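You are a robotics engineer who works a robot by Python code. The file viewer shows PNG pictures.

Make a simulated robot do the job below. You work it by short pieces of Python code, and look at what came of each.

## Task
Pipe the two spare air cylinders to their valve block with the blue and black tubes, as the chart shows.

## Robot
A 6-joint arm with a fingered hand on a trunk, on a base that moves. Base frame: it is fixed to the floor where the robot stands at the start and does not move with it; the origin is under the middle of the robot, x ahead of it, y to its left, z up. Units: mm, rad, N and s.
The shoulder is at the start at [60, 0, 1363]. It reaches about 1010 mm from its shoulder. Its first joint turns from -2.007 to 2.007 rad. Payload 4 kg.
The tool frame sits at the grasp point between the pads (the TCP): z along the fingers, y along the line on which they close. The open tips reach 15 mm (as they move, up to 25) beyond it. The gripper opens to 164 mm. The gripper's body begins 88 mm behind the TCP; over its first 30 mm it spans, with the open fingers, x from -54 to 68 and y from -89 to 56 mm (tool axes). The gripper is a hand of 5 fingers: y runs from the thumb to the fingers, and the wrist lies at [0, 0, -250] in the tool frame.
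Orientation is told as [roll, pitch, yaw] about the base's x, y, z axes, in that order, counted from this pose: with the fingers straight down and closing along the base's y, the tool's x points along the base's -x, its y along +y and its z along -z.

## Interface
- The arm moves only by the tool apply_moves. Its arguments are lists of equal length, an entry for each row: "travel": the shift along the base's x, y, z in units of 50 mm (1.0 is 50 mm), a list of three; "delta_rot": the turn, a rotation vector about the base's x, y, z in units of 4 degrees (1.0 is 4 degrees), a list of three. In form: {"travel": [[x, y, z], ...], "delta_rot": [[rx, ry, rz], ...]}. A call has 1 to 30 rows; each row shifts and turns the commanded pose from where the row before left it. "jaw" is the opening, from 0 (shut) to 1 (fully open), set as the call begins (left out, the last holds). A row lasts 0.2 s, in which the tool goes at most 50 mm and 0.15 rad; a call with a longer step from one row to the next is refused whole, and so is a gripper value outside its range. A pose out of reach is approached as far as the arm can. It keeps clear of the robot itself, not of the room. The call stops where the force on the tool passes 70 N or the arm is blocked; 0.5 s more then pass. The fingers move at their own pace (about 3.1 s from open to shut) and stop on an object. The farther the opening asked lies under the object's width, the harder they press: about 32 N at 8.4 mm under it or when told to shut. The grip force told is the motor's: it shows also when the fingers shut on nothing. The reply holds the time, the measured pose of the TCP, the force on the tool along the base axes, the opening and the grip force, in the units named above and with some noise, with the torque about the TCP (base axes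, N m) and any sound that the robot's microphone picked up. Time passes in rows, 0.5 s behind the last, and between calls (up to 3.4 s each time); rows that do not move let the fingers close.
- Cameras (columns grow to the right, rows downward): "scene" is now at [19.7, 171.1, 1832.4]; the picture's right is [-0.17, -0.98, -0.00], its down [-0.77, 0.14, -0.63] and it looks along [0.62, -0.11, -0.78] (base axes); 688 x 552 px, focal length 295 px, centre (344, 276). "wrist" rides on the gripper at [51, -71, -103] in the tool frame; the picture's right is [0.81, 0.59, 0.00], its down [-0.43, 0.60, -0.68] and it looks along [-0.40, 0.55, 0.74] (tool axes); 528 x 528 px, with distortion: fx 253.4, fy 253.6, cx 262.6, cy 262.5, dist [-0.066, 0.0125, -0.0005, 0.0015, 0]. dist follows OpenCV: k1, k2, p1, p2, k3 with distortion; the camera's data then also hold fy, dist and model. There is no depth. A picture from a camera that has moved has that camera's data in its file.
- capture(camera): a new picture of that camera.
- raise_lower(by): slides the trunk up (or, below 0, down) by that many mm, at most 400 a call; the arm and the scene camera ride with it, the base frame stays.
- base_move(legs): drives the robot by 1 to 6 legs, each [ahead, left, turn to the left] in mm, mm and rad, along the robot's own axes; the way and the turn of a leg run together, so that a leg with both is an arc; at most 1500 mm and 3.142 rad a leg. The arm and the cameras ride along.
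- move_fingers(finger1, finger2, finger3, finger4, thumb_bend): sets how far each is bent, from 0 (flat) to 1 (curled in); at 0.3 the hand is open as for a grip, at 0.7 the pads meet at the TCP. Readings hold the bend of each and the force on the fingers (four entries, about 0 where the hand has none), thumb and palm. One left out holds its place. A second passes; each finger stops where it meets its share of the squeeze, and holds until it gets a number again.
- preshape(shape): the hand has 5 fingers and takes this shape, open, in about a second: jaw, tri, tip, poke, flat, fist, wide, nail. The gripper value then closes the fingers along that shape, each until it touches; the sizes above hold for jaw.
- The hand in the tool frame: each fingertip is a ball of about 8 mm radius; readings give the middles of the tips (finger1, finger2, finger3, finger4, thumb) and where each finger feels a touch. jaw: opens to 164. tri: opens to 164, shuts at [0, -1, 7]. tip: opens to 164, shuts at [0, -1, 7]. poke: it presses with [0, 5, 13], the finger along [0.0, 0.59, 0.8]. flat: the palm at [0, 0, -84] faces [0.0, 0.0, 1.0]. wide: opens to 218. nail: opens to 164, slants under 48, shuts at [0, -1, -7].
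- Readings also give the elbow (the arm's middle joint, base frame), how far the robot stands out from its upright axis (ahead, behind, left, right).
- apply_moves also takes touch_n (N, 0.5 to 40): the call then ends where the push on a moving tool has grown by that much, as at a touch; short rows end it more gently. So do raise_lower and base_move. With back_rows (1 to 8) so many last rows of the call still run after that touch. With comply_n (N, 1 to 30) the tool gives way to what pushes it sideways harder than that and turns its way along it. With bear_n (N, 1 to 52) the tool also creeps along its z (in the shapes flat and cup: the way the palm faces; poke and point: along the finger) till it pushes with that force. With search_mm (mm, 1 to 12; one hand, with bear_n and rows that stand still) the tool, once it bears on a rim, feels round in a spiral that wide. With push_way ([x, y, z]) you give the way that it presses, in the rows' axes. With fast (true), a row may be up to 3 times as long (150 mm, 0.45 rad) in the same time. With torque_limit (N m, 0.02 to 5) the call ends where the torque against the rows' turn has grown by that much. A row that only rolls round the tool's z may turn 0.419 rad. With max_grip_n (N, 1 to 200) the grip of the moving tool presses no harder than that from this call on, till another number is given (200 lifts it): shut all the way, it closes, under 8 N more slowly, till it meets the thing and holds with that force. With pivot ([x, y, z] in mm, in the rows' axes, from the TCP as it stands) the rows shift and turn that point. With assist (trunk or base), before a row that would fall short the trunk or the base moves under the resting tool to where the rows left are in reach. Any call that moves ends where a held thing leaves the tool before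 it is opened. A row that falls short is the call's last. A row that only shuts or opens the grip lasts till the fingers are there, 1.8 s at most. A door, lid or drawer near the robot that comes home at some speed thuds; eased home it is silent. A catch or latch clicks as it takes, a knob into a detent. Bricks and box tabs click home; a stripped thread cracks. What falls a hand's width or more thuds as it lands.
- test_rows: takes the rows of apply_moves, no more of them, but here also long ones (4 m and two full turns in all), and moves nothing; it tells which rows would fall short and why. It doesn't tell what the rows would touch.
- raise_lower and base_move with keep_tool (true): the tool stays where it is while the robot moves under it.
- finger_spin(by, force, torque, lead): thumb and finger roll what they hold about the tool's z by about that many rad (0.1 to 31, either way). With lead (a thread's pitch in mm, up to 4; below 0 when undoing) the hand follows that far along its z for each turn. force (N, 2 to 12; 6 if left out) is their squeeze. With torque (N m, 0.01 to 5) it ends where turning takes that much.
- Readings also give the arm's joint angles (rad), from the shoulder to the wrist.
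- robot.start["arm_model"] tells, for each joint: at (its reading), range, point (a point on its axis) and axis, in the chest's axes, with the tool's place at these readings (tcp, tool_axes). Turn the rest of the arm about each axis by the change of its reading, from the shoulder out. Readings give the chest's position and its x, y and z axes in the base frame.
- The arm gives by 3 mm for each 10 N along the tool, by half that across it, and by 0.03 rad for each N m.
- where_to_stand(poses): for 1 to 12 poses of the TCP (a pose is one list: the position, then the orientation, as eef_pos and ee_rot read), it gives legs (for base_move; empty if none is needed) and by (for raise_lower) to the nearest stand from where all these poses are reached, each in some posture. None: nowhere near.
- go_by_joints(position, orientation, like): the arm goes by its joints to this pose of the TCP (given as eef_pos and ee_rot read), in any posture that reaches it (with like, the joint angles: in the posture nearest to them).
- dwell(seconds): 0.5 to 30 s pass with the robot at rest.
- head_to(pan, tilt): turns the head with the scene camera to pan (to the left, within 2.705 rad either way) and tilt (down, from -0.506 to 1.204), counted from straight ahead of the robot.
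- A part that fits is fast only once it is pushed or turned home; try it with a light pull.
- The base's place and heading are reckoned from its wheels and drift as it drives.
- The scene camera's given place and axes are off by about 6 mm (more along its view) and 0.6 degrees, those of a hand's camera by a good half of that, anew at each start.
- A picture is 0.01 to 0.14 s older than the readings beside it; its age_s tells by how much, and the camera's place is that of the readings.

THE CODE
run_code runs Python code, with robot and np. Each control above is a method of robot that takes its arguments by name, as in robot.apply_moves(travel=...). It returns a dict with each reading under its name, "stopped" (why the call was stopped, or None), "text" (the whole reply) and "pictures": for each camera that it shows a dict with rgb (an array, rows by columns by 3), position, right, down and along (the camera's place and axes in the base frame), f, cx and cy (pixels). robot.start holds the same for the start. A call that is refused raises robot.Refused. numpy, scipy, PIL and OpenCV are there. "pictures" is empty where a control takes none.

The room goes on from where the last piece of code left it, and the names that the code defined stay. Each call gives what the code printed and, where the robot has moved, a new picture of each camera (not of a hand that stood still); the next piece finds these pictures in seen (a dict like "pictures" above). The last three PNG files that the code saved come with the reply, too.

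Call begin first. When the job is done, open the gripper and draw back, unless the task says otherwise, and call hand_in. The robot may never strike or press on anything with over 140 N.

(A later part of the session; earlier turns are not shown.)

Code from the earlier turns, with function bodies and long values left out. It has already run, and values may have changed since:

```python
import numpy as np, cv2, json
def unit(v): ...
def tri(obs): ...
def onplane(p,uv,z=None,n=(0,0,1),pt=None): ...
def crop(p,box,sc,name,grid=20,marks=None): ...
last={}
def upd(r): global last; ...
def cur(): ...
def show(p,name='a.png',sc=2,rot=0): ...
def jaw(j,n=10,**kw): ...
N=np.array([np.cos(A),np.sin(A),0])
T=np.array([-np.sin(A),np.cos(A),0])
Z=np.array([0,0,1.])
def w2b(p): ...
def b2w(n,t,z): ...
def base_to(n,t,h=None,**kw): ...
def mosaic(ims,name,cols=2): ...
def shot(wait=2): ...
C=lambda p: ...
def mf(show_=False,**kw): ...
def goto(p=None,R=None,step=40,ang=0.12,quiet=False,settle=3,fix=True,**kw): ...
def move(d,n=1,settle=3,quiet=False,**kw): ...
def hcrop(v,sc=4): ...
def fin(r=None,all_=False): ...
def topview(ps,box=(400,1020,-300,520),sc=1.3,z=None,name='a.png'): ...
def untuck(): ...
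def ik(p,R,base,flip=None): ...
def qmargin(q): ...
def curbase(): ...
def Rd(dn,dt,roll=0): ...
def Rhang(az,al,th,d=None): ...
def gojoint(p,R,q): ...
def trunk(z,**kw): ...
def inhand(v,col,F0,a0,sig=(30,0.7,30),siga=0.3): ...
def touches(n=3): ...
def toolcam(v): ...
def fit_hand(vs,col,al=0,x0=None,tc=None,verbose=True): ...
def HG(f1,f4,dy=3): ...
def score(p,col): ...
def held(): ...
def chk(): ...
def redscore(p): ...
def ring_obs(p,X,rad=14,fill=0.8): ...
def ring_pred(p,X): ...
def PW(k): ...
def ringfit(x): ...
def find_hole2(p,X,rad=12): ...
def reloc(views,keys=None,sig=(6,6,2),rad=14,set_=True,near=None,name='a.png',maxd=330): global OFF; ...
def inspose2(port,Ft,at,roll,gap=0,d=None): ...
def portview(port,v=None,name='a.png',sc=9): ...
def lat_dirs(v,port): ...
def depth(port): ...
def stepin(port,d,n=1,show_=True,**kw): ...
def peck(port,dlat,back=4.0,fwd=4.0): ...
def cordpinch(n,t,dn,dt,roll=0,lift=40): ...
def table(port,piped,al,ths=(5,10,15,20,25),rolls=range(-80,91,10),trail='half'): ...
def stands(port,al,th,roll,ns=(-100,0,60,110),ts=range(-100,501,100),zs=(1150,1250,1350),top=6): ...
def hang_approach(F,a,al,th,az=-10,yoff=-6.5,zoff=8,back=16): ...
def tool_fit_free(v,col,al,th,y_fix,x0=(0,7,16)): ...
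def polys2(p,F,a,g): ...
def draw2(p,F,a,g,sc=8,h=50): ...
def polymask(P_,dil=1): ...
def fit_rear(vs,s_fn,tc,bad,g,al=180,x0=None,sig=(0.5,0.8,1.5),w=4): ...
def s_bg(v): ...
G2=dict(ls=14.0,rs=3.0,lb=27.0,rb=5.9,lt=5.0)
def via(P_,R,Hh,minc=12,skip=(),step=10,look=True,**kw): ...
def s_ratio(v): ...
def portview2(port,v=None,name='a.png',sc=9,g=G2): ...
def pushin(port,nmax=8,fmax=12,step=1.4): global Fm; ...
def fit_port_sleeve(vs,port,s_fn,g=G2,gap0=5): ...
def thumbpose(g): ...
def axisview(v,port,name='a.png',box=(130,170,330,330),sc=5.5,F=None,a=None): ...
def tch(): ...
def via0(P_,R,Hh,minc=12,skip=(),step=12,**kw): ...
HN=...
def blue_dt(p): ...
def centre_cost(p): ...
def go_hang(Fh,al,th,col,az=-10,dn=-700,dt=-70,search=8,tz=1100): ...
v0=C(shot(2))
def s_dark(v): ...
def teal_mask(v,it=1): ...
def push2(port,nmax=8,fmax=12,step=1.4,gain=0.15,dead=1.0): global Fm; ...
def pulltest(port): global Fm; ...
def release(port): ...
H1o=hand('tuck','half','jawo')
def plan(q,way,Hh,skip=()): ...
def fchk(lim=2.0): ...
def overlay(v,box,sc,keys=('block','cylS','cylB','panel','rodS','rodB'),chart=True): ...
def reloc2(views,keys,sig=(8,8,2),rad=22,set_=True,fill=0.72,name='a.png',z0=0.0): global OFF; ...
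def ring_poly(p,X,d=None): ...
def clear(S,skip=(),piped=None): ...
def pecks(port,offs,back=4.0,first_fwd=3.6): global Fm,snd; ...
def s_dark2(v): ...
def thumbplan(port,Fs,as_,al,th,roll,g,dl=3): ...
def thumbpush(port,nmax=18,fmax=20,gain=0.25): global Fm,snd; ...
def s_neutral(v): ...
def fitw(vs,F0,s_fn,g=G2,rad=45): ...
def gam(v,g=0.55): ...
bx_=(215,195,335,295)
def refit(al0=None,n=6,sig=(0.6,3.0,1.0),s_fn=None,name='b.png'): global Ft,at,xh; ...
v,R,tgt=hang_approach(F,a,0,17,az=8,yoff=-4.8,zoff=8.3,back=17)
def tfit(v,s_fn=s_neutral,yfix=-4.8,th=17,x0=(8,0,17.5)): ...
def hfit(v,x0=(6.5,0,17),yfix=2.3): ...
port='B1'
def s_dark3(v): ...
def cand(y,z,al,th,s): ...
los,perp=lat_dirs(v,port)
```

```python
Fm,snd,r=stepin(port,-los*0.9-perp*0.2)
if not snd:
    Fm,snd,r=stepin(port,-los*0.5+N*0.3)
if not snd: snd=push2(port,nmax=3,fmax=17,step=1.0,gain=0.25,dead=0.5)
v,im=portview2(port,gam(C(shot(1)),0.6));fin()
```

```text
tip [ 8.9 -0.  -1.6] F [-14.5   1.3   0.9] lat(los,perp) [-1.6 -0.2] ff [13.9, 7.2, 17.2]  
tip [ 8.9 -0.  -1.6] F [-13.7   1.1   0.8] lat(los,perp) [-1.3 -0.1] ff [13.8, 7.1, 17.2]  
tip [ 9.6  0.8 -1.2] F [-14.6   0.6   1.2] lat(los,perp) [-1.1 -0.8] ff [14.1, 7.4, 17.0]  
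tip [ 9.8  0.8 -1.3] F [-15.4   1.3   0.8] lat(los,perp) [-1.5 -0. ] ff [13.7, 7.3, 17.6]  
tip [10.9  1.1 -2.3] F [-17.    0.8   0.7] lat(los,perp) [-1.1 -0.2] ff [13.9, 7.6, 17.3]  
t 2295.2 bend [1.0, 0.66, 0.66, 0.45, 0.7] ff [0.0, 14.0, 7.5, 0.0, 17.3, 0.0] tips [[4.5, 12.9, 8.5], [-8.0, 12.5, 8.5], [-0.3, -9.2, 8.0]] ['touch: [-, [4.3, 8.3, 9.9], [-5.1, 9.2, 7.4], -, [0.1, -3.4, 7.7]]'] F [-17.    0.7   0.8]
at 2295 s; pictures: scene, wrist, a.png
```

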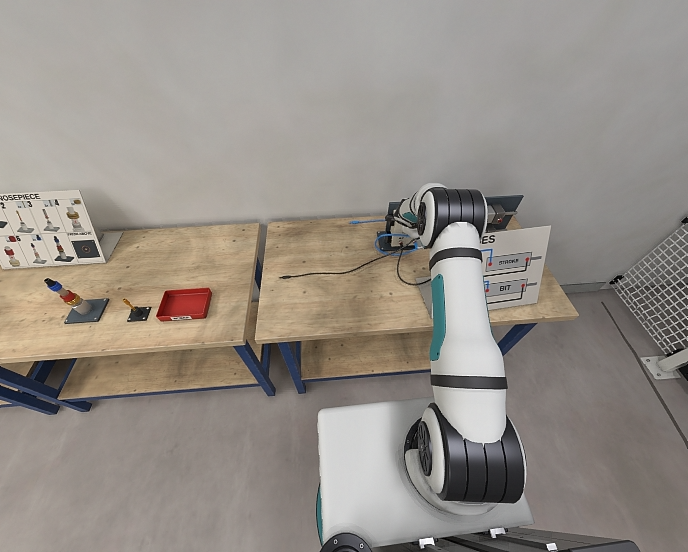

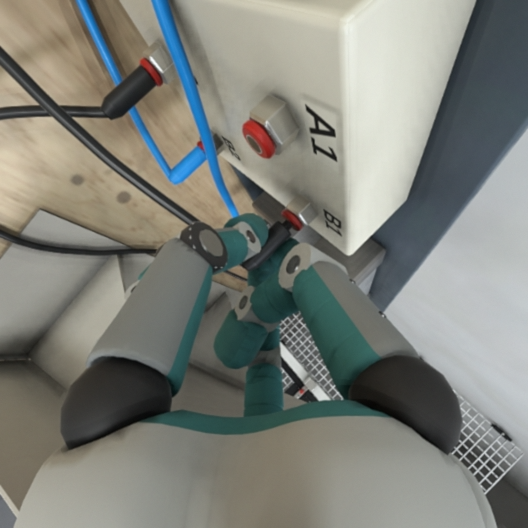

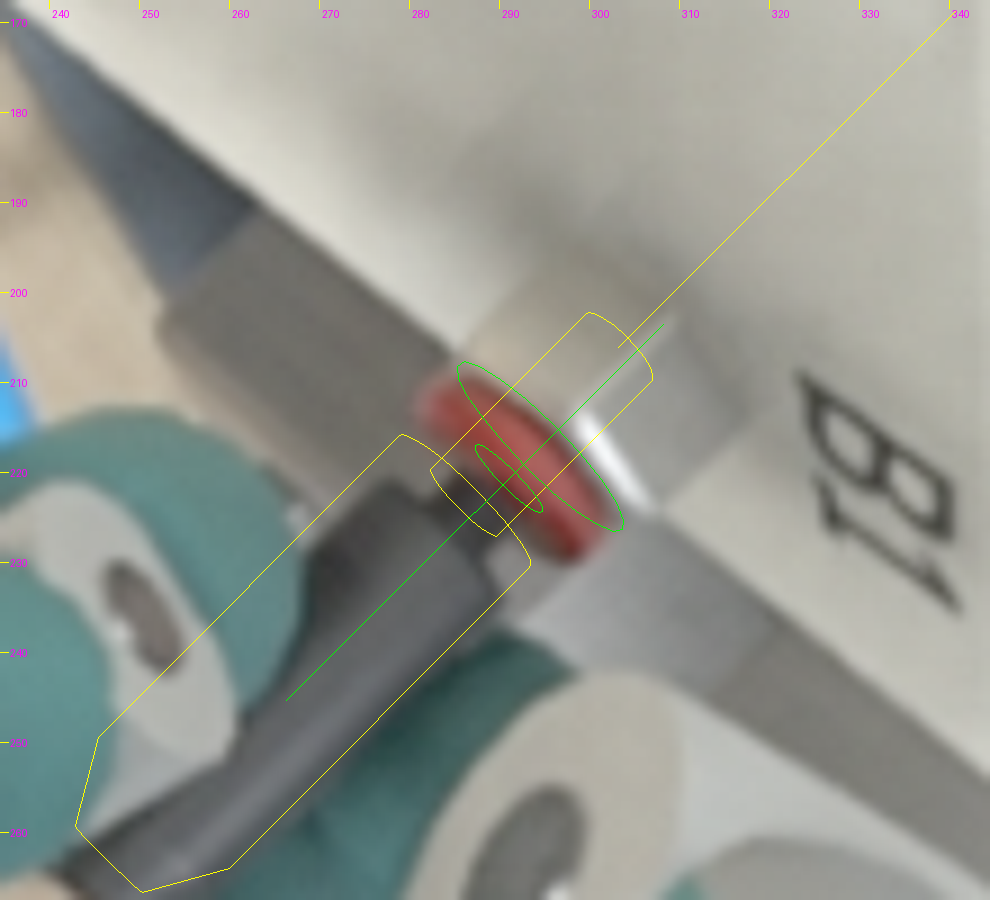

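```python
Fm,snd,r=stepin(port,-los*0.5+N*0.4)
if not snd: snd=push2(port,nmax=5,fmax=20,step=1.0,gain=0.25,dead=0.5)
v,im=portview2(port,gam(C(shot(1)),0.6));fin()
```

```text
tip [13.   0.7 -0.6] F [-12.3   0.4   0.4] lat(los,perp) [-0.6 -0.1] ff [13.9, 7.5, 16.5] ['heard: snap'] 
t 2296.6 bend [1.0, 0.66, 0.66, 0.45, 0.7] ff [0.0, 13.8, 7.6, 0.1, 16.6, 0.1] tips [[5.5, 13.3, 8.7], [-7.4, 13.6, 8.9], [-0.3, -9.2, 8.0]] ['touch: [-, [4.4, 8.4, 9.4], [-4.8, 8.5, 7.5], -, [0.6, -4.3, 7.7]]'] F [-12.8   0.1   0.4]
at 2297 s; pictures: scene, wrist, a.png
```

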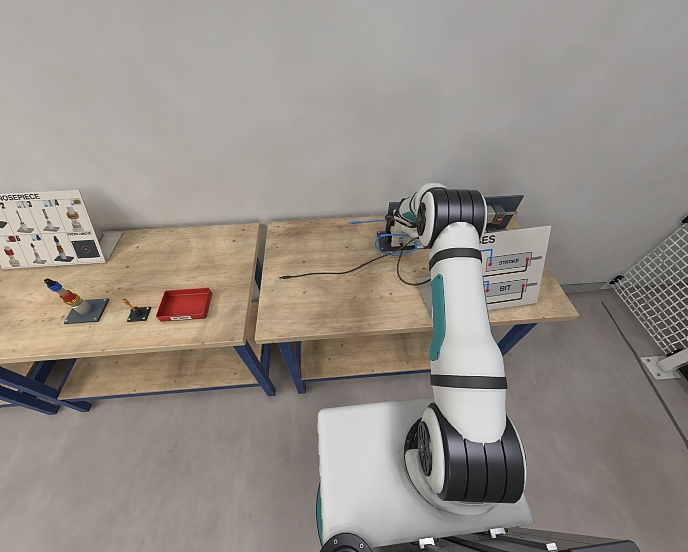

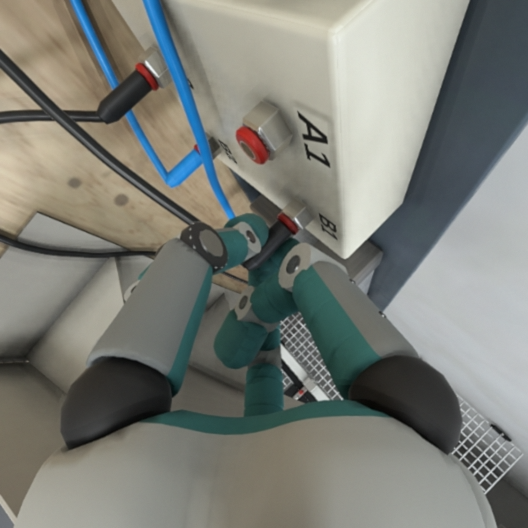

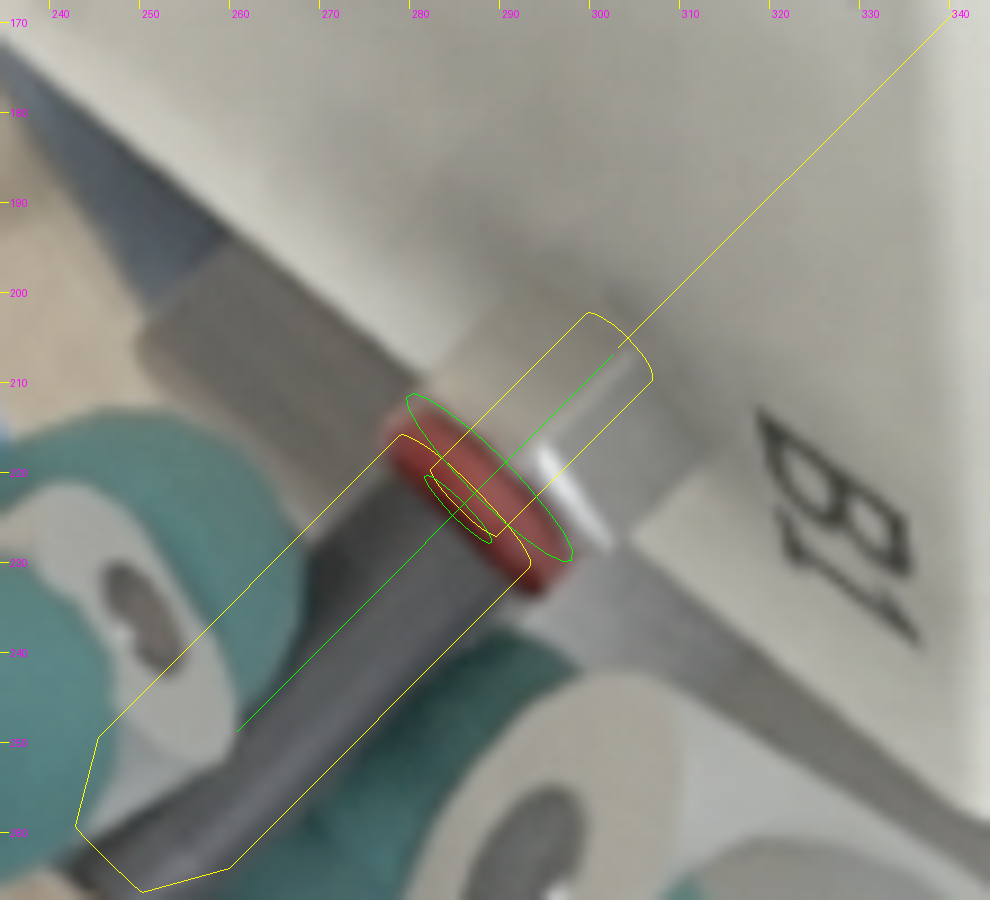

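```python
pulltest(port);fin()
```

```text
tip [12.5  0.9 -0.5] F [-8.1  0.5  1.1] lat(los,perp) [-1.  -0.8] ff [13.7, 7.2, 16.1]  
tip [13.5  0.4 -1.2] F [-3.6  0.1 -0.1] lat(los,perp) [-0.1  0.2] ff [13.1, 6.8, 15.3]  
tip [13.1  0.6 -1.1] F [-1.  -0.6 -0.2] lat(los,perp) [ 0.6 -0.2] ff [13.0, 6.9, 14.5]  
tip [11.7  2.1 -0.4] F [ 0.7 -1.6 -0. ] lat(los,perp) [ 1.4 -0.8] ff [13.0, 6.9, 14.0]  
tip [11.3  1.9 -0.3] F [ 3.4 -0.8 -0.2] lat(los,perp) [ 0.8 -0.2] ff [12.4, 6.4, 14.3]  
tip [10.8  0.9 -0.3] F [ 5.7 -1.8 -0.8] lat(los,perp) [ 2.  -0.1] ff [12.1, 6.5, 13.4]  
tip [11.   1.  -0.3] F [ 4.6 -2.4 -1. ] lat(los,perp) [ 2.6 -0.3] ff [12.1, 6.6, 13.4]  
t 2304.8 bend [1.0, 0.65, 0.66, 0.45, 0.7] ff [0.0, 12.1, 6.6, 0.1, 13.4, 0.0] tips [[7.8, 13.4, 10.0], [-6.4, 13.8, 8.9], [0.5, -8.1, 9.1]] ['touch: [-, [6.4, 9.2, 10.6], [-2.6, 9.6, 7.0], -, [0.0, -2.8, 7.6]]'] F [ 4.6 -2.4 -1. ]
at 2305 s; pictures: scene, wrist, a.png
```

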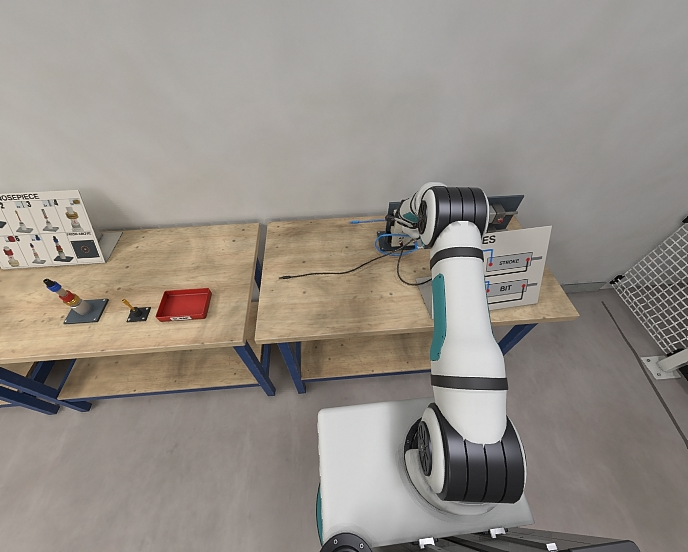

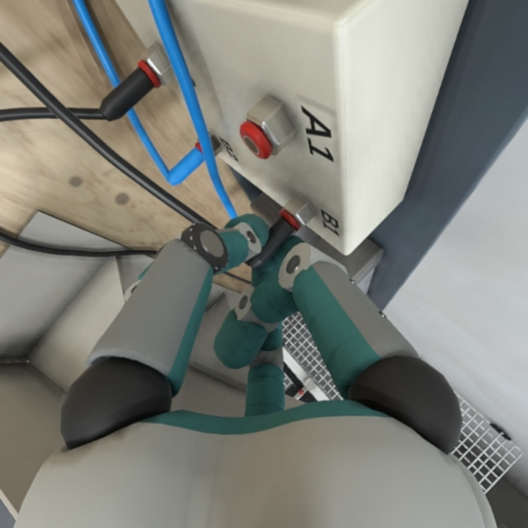

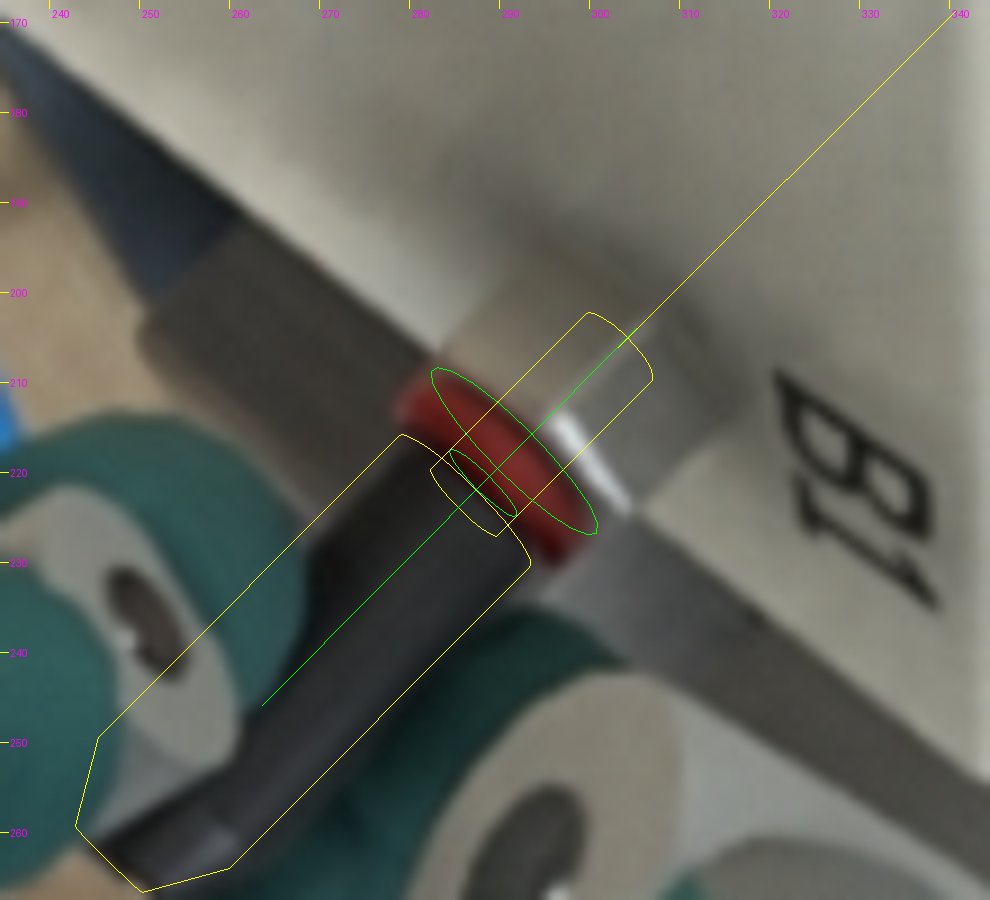

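```python
stepin(port,N*1.6+los*1.0)
release(port)
p,R=cur()
via0(p-R[:,2]*30,R,H1o,skip=('B1',),minc=5,step=6)
p,R=cur()
via0(p+T*40+Z*50,R,H1o,minc=8,step=10)
v=C(shot(2));show(v,'a.png',2)
via0(b2w(660,0,1170),R,H1o,minc=12,step=20)
```

```text
tip [11.3  0.6 -0.4] F [ 0.9  0.  -0.1] lat(los,perp) [0.1 0.1] ff [11.9, 6.4, 14.7]  
t 2308.1 bend [1.0, 0.59, 0.59, 0.45, 0.59] ff [0.0, 0.1, 0.0, 0.0, 0.0, 0.0] tips [[18.7, 23.4, 6.7], [-17.7, 25.3, 6.7], [0.3, -31.2, 7.3]] [] F [ 0.1 -0.1 -0.2] 
  q [ 0.13  0.98  0.    1.37  1.98 -0.42 -0.84] margin 0.85 jump 0.01 [('block', 12.9), ('A1', 21.3), ('chart2', 46.2)]
  q [ 0.07  0.88  0.    1.42  2.09 -0.49 -0.91] margin 0.77 jump 0.01 [('B1', 12.4), ('block', 28.5), ('A1', 29.8)]
  q [-0.18  0.67  0.    1.57  2.16 -0.68 -0.8 ] margin 0.7 jump 0.02 [('block', 48.6), ('A1', 53.2), ('sol1', 61.9)]
at 2317 s; pictures: scene, wrist, a.png
```

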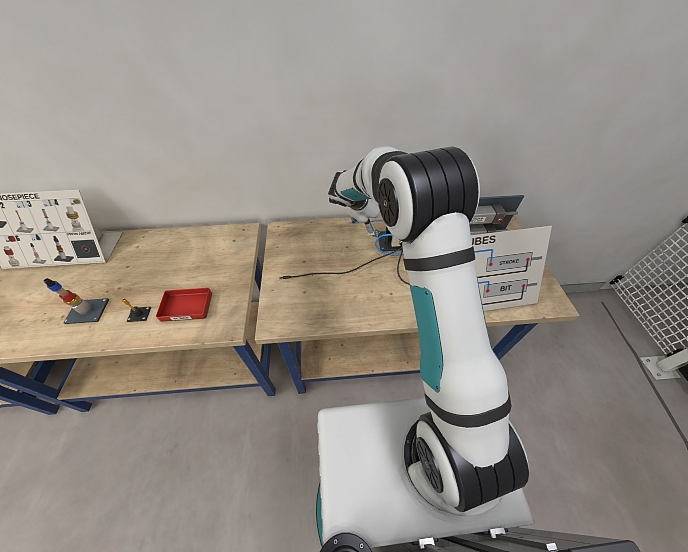

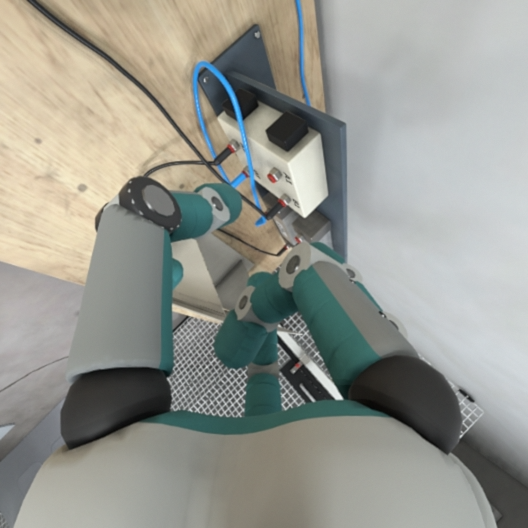

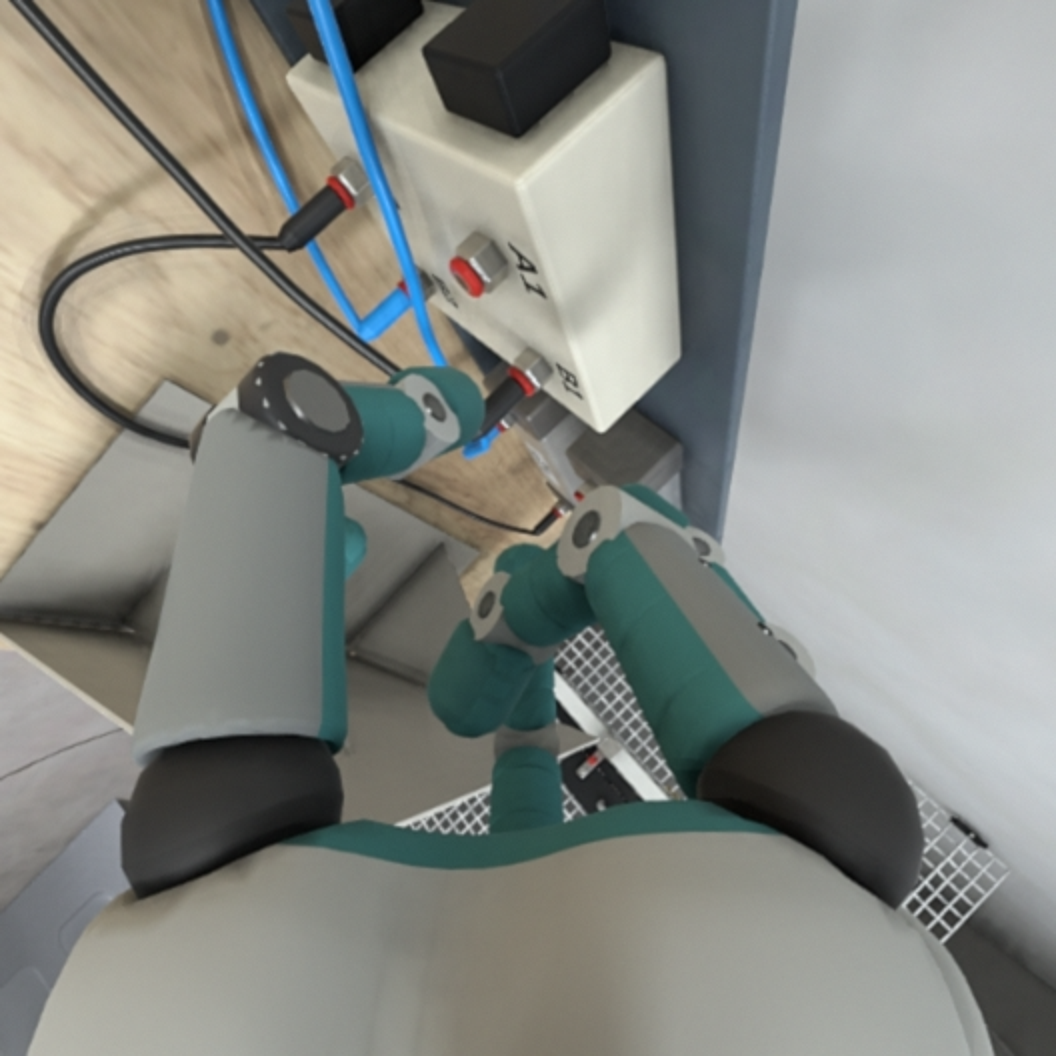

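```python
BJ=PW('B1')-N*33
R=Rd(0.1,1,0);p=b2w(560,200,1200)
q=[x for x in ik(p,R,curbase()) if x[5]>0][0];print(q,qmargin(q))
gojoint(p,R,q)
untuck();upd(robot.preshape(shape='nail'));jaw(16/164,14,max_grip_n=5);fin(all_=True)
base_to(-60,120,keep_tool=True);trunk(1250,keep_tool=True)
goto(b2w(600,220,1020),R);v1=C(shot(2))
goto(b2w(640,240,960),R);v2=C(shot(2))
topview([v1,v2],box=(480,760,-50,450),sc=2)
```

```text
[-0.32  0.67  0.    1.34  0.    1.14  0.42] 0.27482575646619734
pos(b) [ 558.2  201.  1199.6] F(b) [ 0.2 -0.  -0.2] T [ 0.04  0.03 -0.01] stop None q [-0.32  0.66  0.    1.34  0.    1.14  0.42]
t 2332.6 bend [0.0, 0.72, 0.72, 0.0, 0.6] ff [0.1, 0.0, 0.1, 0.1, 0.1, 0.0] tips [[113.1, -37.3, -11.9], [10.0, 13.2, -7.0], [-10.5, 12.3, -8.0], [-109.8, -35.7, -9.3], [-0.2, -15.6, -6.4]] [] F [-0.1  0.1  0. ] 
base (array([-56.04, 119.88]), 0.113) None tcp [ 561.99  200.51 1199.1 ]
pos(b) [ 599.8  219.6 1019. ] F(b) [ 0.1  0.1 -0.3] T [ 0.02  0.02 -0.04] stop None q [-0.17  0.72  0.    1.52  0.    0.9   0.26]
pos(b) [641.2 239.6 959.2] F(b) [ 0.6 -0.1 -0.2] T [-0.01  0.03  0.01] stop None q [-0.19  0.93  0.    1.31  0.    0.9   0.28]
at 2342 s; pictures: scene, wrist, a.png
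```

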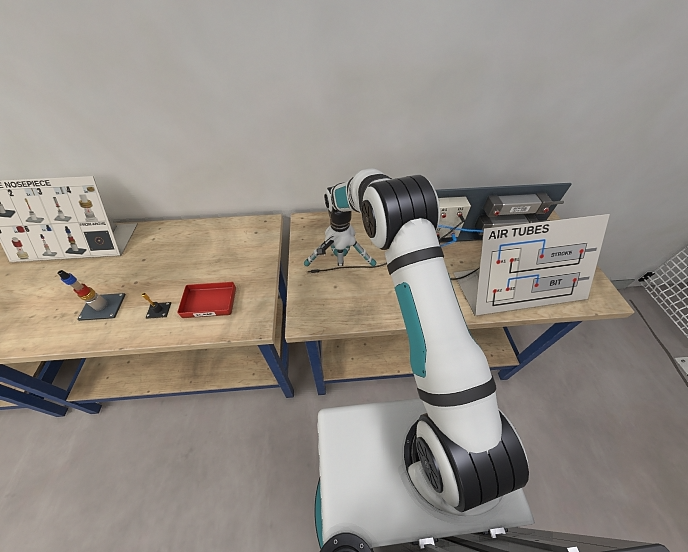

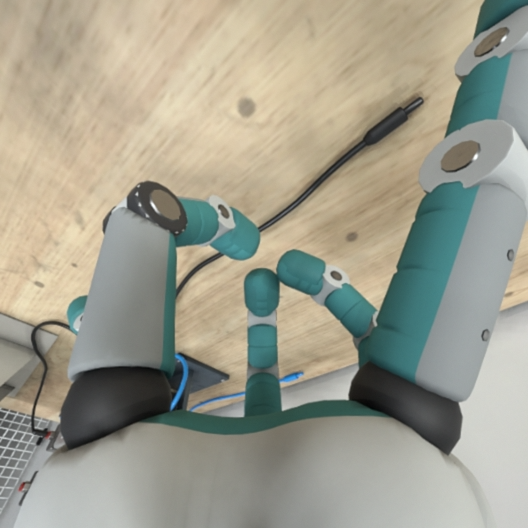

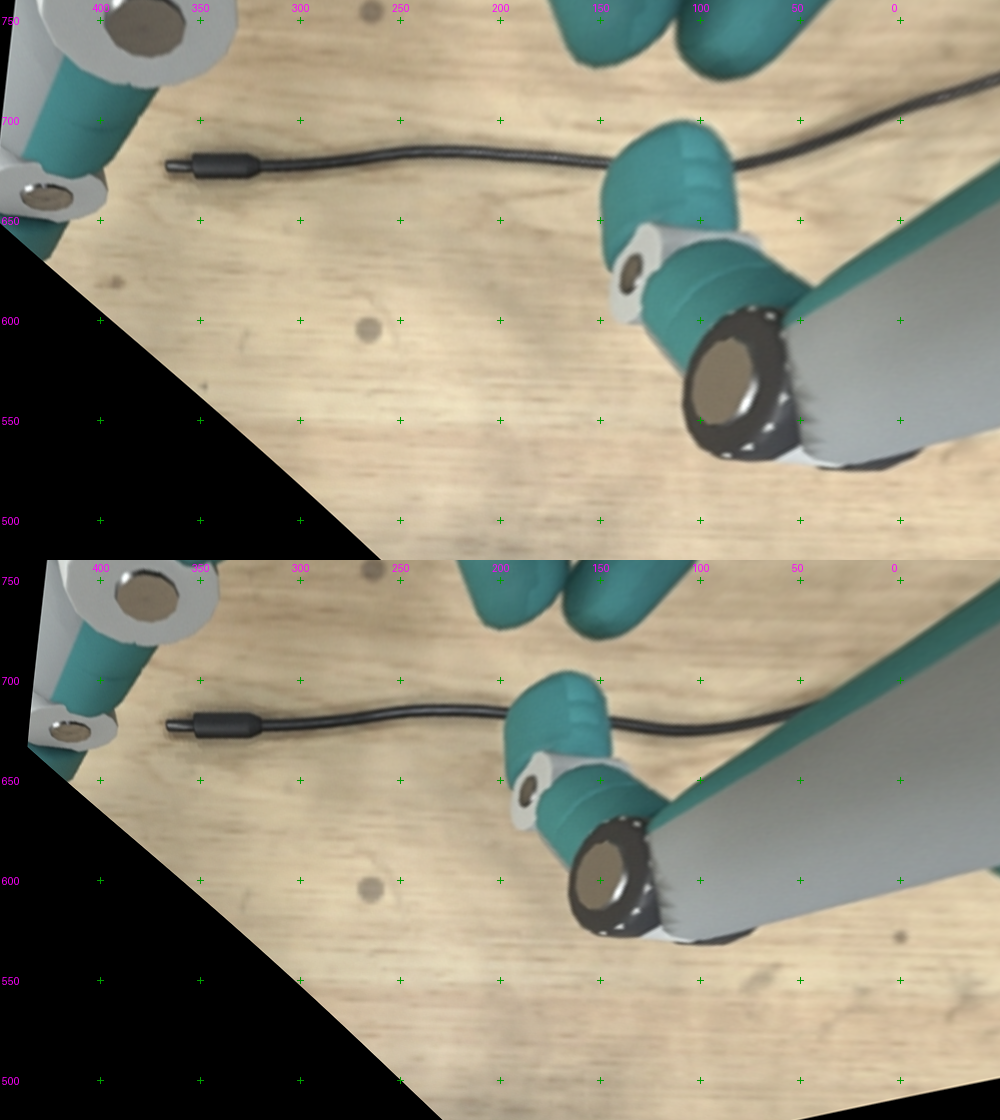

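```python
v,v2=cordpinch(681.5,268,-0.12,1,0,48)
m1=[hcrop(v),hcrop(v2)];mosaic(m1,'b.png',2)
R2=Rd(-1,0,0);q=np.array(last['joint angles']);p,R=cur();b=curbase()
way=[(p,R,b),(b2w(600,215,910),Rd(-0.6,1,0),b),(b2w(510,150,915),Rd(-1,0.6,0),b),(b2w(416,85,915),Rd(-1,0.1,0),b),(b2w(416,85,863),Rd(-1,0.1,0),b)]
plan(q,way,HN)
```

```text
touch at [682.94 268.6  850.2 ] stopped in row 8: the force on the tool changed by as much as was asked; the commanded pose now lies on the row's line, as far along as the tool got
t 2350.7 bend [0.15, 0.74, 0.74, 0.15, 0.64] ff [3.1, 0.0, 0.0, 3.3, 0.0, 0.0] tips [[6.4, 7.7, -5.9], [-6.1, 6.8, -6.2], [-0.2, -8.6, -5.4]] ['touch: [[103.3, -32.5, 3.9], -, -, [-103.9, -33.9, 3.1], -]'] F [ 0.  -0.1  4.3] 
[600. 215. 910.] (np.float64(-53.462986731898056), np.float64(121.30209829061033), 0.0, np.float64(1252.6)) tether 450  q [-0.16  0.92  0.    1.5   0.    0.73 -0.38] margin 0.47 jump 0.04 [('table', 47.5), ('bench2', 94.2), ('plate', 224.9)]
[510. 150. 915.] (np.float64(-53.462986731898056), np.float64(121.30209829061033), 0.0, np.float64(1252.6)) tether 422  q [-0.06  0.73  0.    1.87  0.    0.54 -0.97] margin 0.69 jump 0.04 [('table', 59.5), ('bench2', 178.9), ('plate', 221.8)]
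[416.  85. 915.] (np.float64(-53.462986731898056), np.float64(121.30209829061033), 0.0, np.float64(1252.6)) tether 427  q [ 0.09  0.58  0.    2.18  0.    0.38 -1.56] margin 0.38 jump 0.04 [('table', 64.5), ('A2', 222.8), ('chart2', 223.0)]
[416.  85. 863.] (np.float64(-53.462986731898056), np.float64(121.30209829061033), 0.0, np.float64(1252.6)) tether 443  q [ 0.09  0.73  0.    2.14  0.    0.28 -1.56] margin 0.38 jump 0.01 [('table', 12.5), ('chart2', 219.1), ('cb2', 219.4)]
at 2353 s; pictures: scene, wrist, b.png
```

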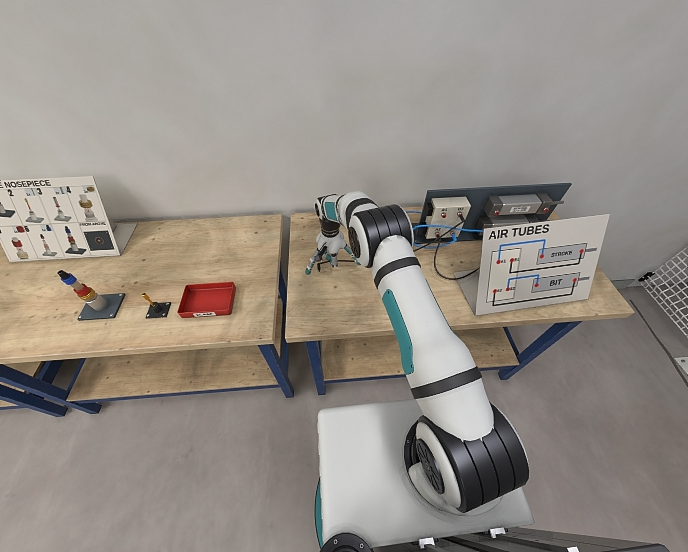

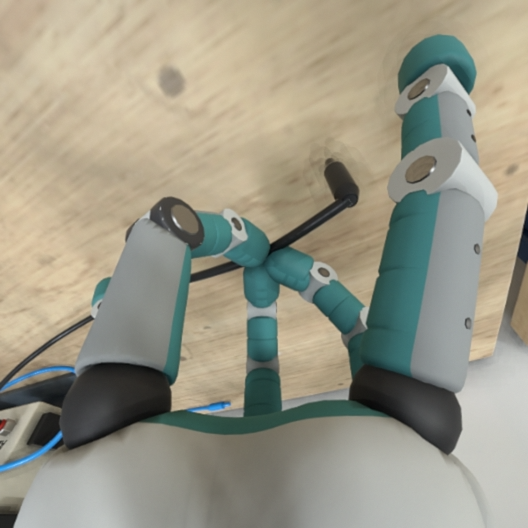

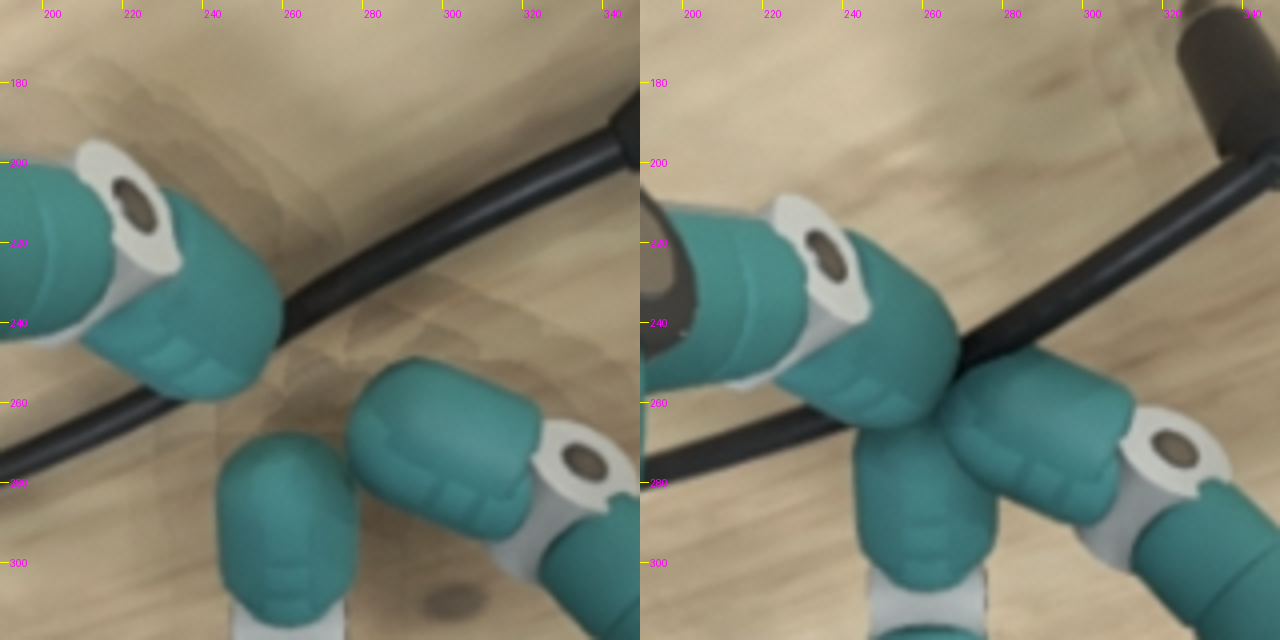

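```python
for P_,R_,_ in way[1:4]: goto(P_,R_,step=12,ang=0.08,quiet=True)
R2=Rd(-1,0.1,0)
goto(b2w(412,85,861),R2,step=8)
v=C(shot(1))
jaw(40/164,8)
goto(b2w(412,85,940),R2,step=15,quiet=True)
goto(b2w(400,130,950),R2,quiet=True);va=C(shot(3))
goto(b2w(350,135,930),R2,quiet=True);vb=C(shot(3))
mosaic([crop(va,(150,60,450,360),2.5,None,20),crop(vb,(150,60,450,360),2.5,None,20)],'a.png',2)
```

```text
pos(b) [411.9  83.7 859.9] F(b) [0.2 0.  0.2] T [ 0.02 -0.06 -0.01] stop None q [ 0.09  0.72  0.    2.14  0.01  0.28 -1.57]
at 2378 s; pictures: scene, wrist, a.png
```

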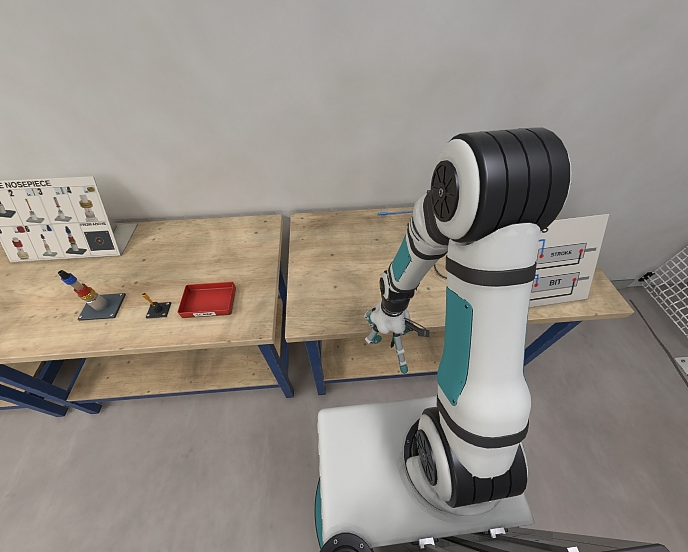

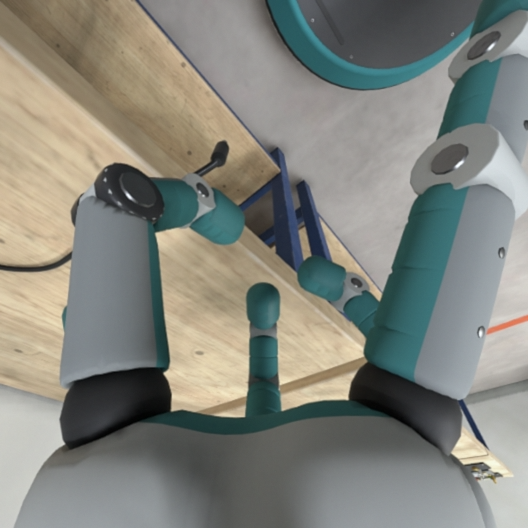

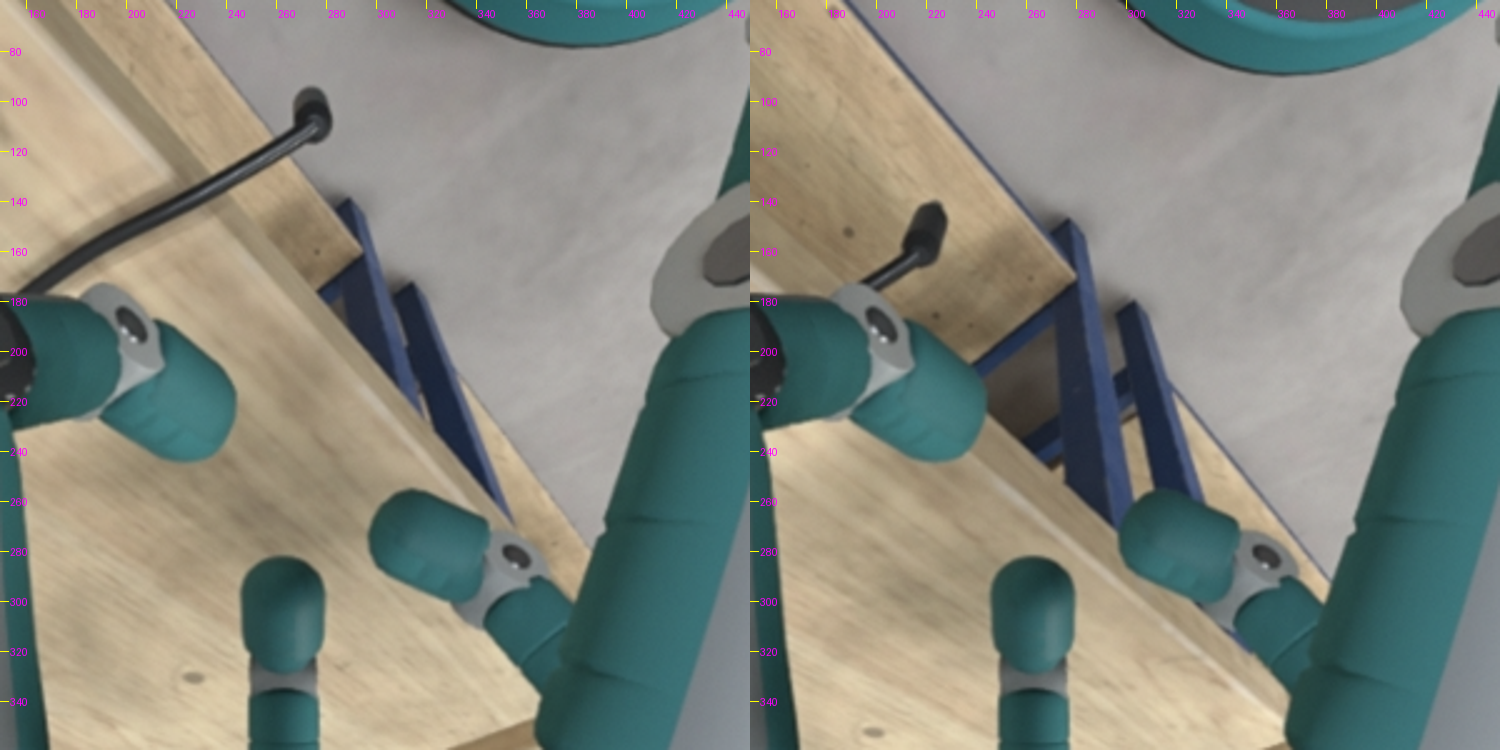

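```python
o=tri([(va,(276,109)),(vb,(218,160))]);X=o[0];print(w2b(X),o[1])
c1=w2b(onplane(va,(224,138),z=853));azc=np.degrees(np.arctan2(*(c1-w2b(X))[[1,0]]));print(c1,azc)
print(w2b(onplane(va,(249,166),z=850)))
Fh=X-Z*36
AZ=float(np.clip(azc,-25,25))
F,a,vs=go_hang(Fh,0,17,'K',az=AZ,search=8)
F2,a2=fitw(vs,F,s_neutral);print(w2b(F2),w2b(a2))
mosaic([draw2(gam(v),F2,a2,G2,5,50) for v in vs],'a.png',3)
```

```text
[361.34  97.38 845.87] [0.4, 0.4]
[402.45  85.03 853.  ] -16.721100034613283
[404.41 114.13 850.  ]
base (array([-337.06,   27.38]), 0.11) None tcp [  67.99   39.49 1043.2 ]
t 2399.2 bend [1.0, 0.6, 0.6, 0.45, 0.6] ff [0.0, 0.0, 0.0, 0.1, 0.0, 0.0] tips [[-20.3, 6.5, -47.0], [16.0, 22.7, 5.7], [-17.0, 23.6, 7.3], [-55.1, -19.2, 7.6], [0.4, -29.3, 6.4]] [] F [ 0.1 -0.2  0. ] 
t 2401.4 bend [1.0, 0.66, 0.67, 0.45, 0.6] ff [0.1, 0.0, 0.1, 0.0, 0.1, 0.0] tips [[-20.3, 6.5, -47.0], [8.0, 11.1, 8.3], [-8.9, 10.6, 7.6], [-55.1, -19.2, 7.6], [0.4, -29.3, 6.4]] [] F [-0.2  0.2  0.2] 
[-0.48  0.78  0.    2.24  0.8  -1.18 -1.66] 0.22882185944572453 from [ 68.01  40.59 889.9 ]
pos(b) [275.1 123.1 854.3] F(b) [ 0.1  0.1 -0.1] T [ 0.01  0.02 -0.02] stop None q [-0.47  0.78  0.    2.24  0.79 -1.19 -1.66]
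hang F [362.59  96.07 815.81] [-0.  0. -1.]
[362.65  96.12 816.38] [-0.01  0.01 -1.  ]
at 2415 s; pictures: scene, wrist, a.png
```

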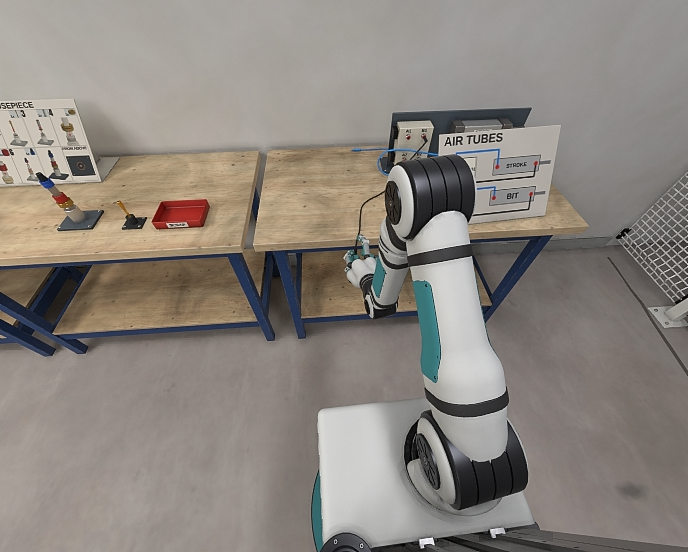

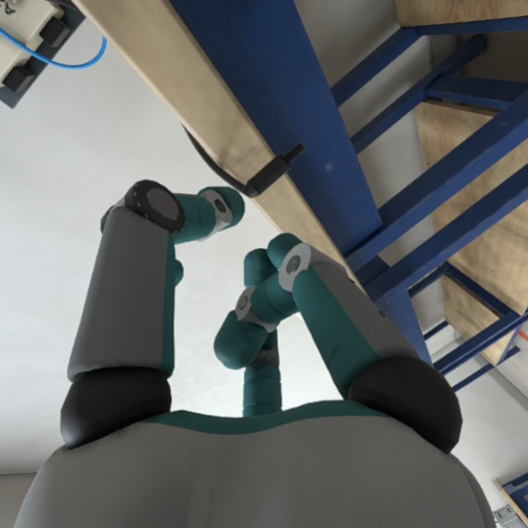

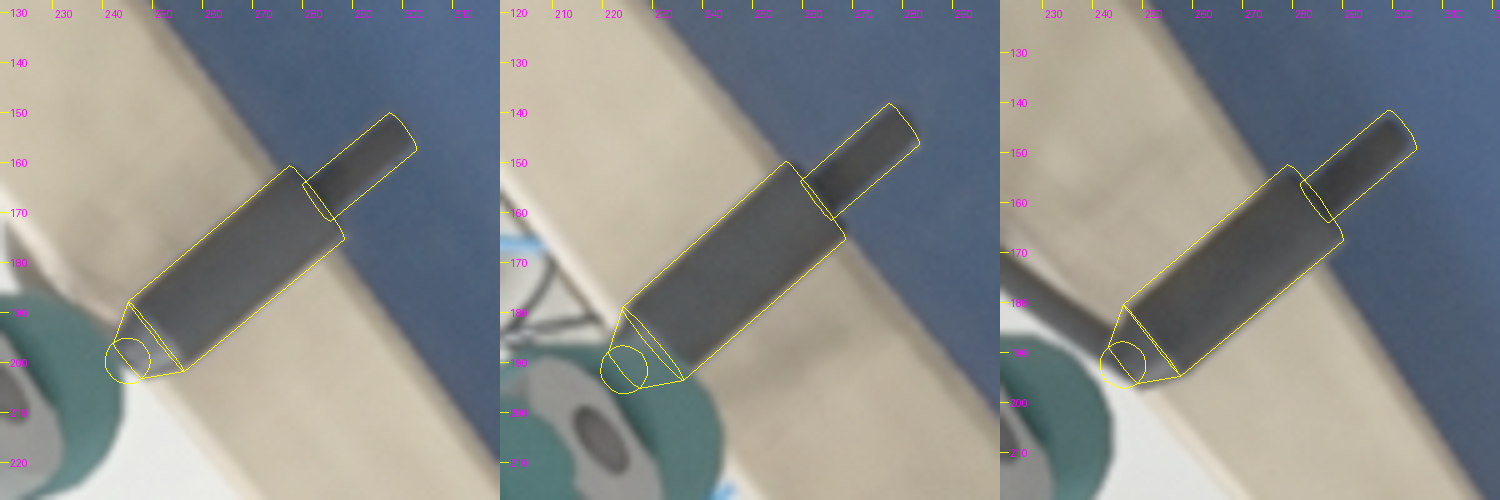

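```python
def seat(F,a,az,th,s_fn,want=7.5,back=17,tol=0.55,zoff=7.3):
    global R,tgt,v
    v,R,tgt=hang_approach(F,a,0,th,az=az,yoff=-5.2,zoff=zoff,back=back)
    b_=unit(R[:,2]*[1,1,0]);y=R[:,1];f=lambda v:tfit(v,s_fn,th=th)
    for it in range(4):
        x=f(v);log=[x.round(1).tolist()]
        for k in range(5):
            move(-y*1.0,1,quiet=True);v=C(shot(2));x2=f(v);log.append(x2.round(1).tolist());d=x[0]-x2[0];x=x2
            if d<0.55 and k>=1 : break
        print(log)
        if abs(x[0]-want)<tol and abs(x[2]-back-0.4)<1.3: return x
        move(y*4.0,2,quiet=True);move(b_*np.clip(x[0]-want,-3,3)+Z*np.clip(back+0.4-x[2],-3,3),2,quiet=True);move(-y*1.5,1,quiet=True);v=C(shot(2))
    return x
F,a=(F+F2)/2,a2
TH=13
x=seat(F,a,AZ,TH,s_neutral)
mosaic([crop(gam(v),bx_,6,None,10),crop(gam(v0),bx_,6,None,10)],'a.png',2);fin()
```

```text
t 2416.4 bend [1.0, 0.68, 0.69, 0.45, 0.6] ff [0.1, 0.0, 0.0, 0.1, 0.0, 0.1] tips [[7.1, 8.4, 7.1], [-7.2, 8.1, 7.6], [-0.2, -28.2, 7.4]] [] F [-0.1 -0.3  0.2] 
[[6.0, -1.6, 17.0], [6.3, -2.8, 16.8], [6.9, -4.3, 16.5]]
[[8.8, -0.4, 17.2], [8.2, -1.5, 17.2], [8.6, -3.1, 16.9]]
[[6.8, -0.4, 18.0], [5.7, -1.7, 18.0], [5.6, -2.8, 17.8]]
[[11.8, 0.1, 16.3], [7.5, -0.4, 17.1], [7.8, -2.1, 16.8]]
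t 2445.1 bend [1.0, 0.68, 0.69, 0.45, 0.6] ff [0.0, 0.0, 0.1, 0.0, 0.0, 0.0] tips [[7.1, 8.4, 7.1], [-7.2, 8.1, 7.6], [-0.2, -28.2, 7.4]] [] F [-0.   0.2  0.1]
at 2445 s; pictures: scene, wrist, a.png
```

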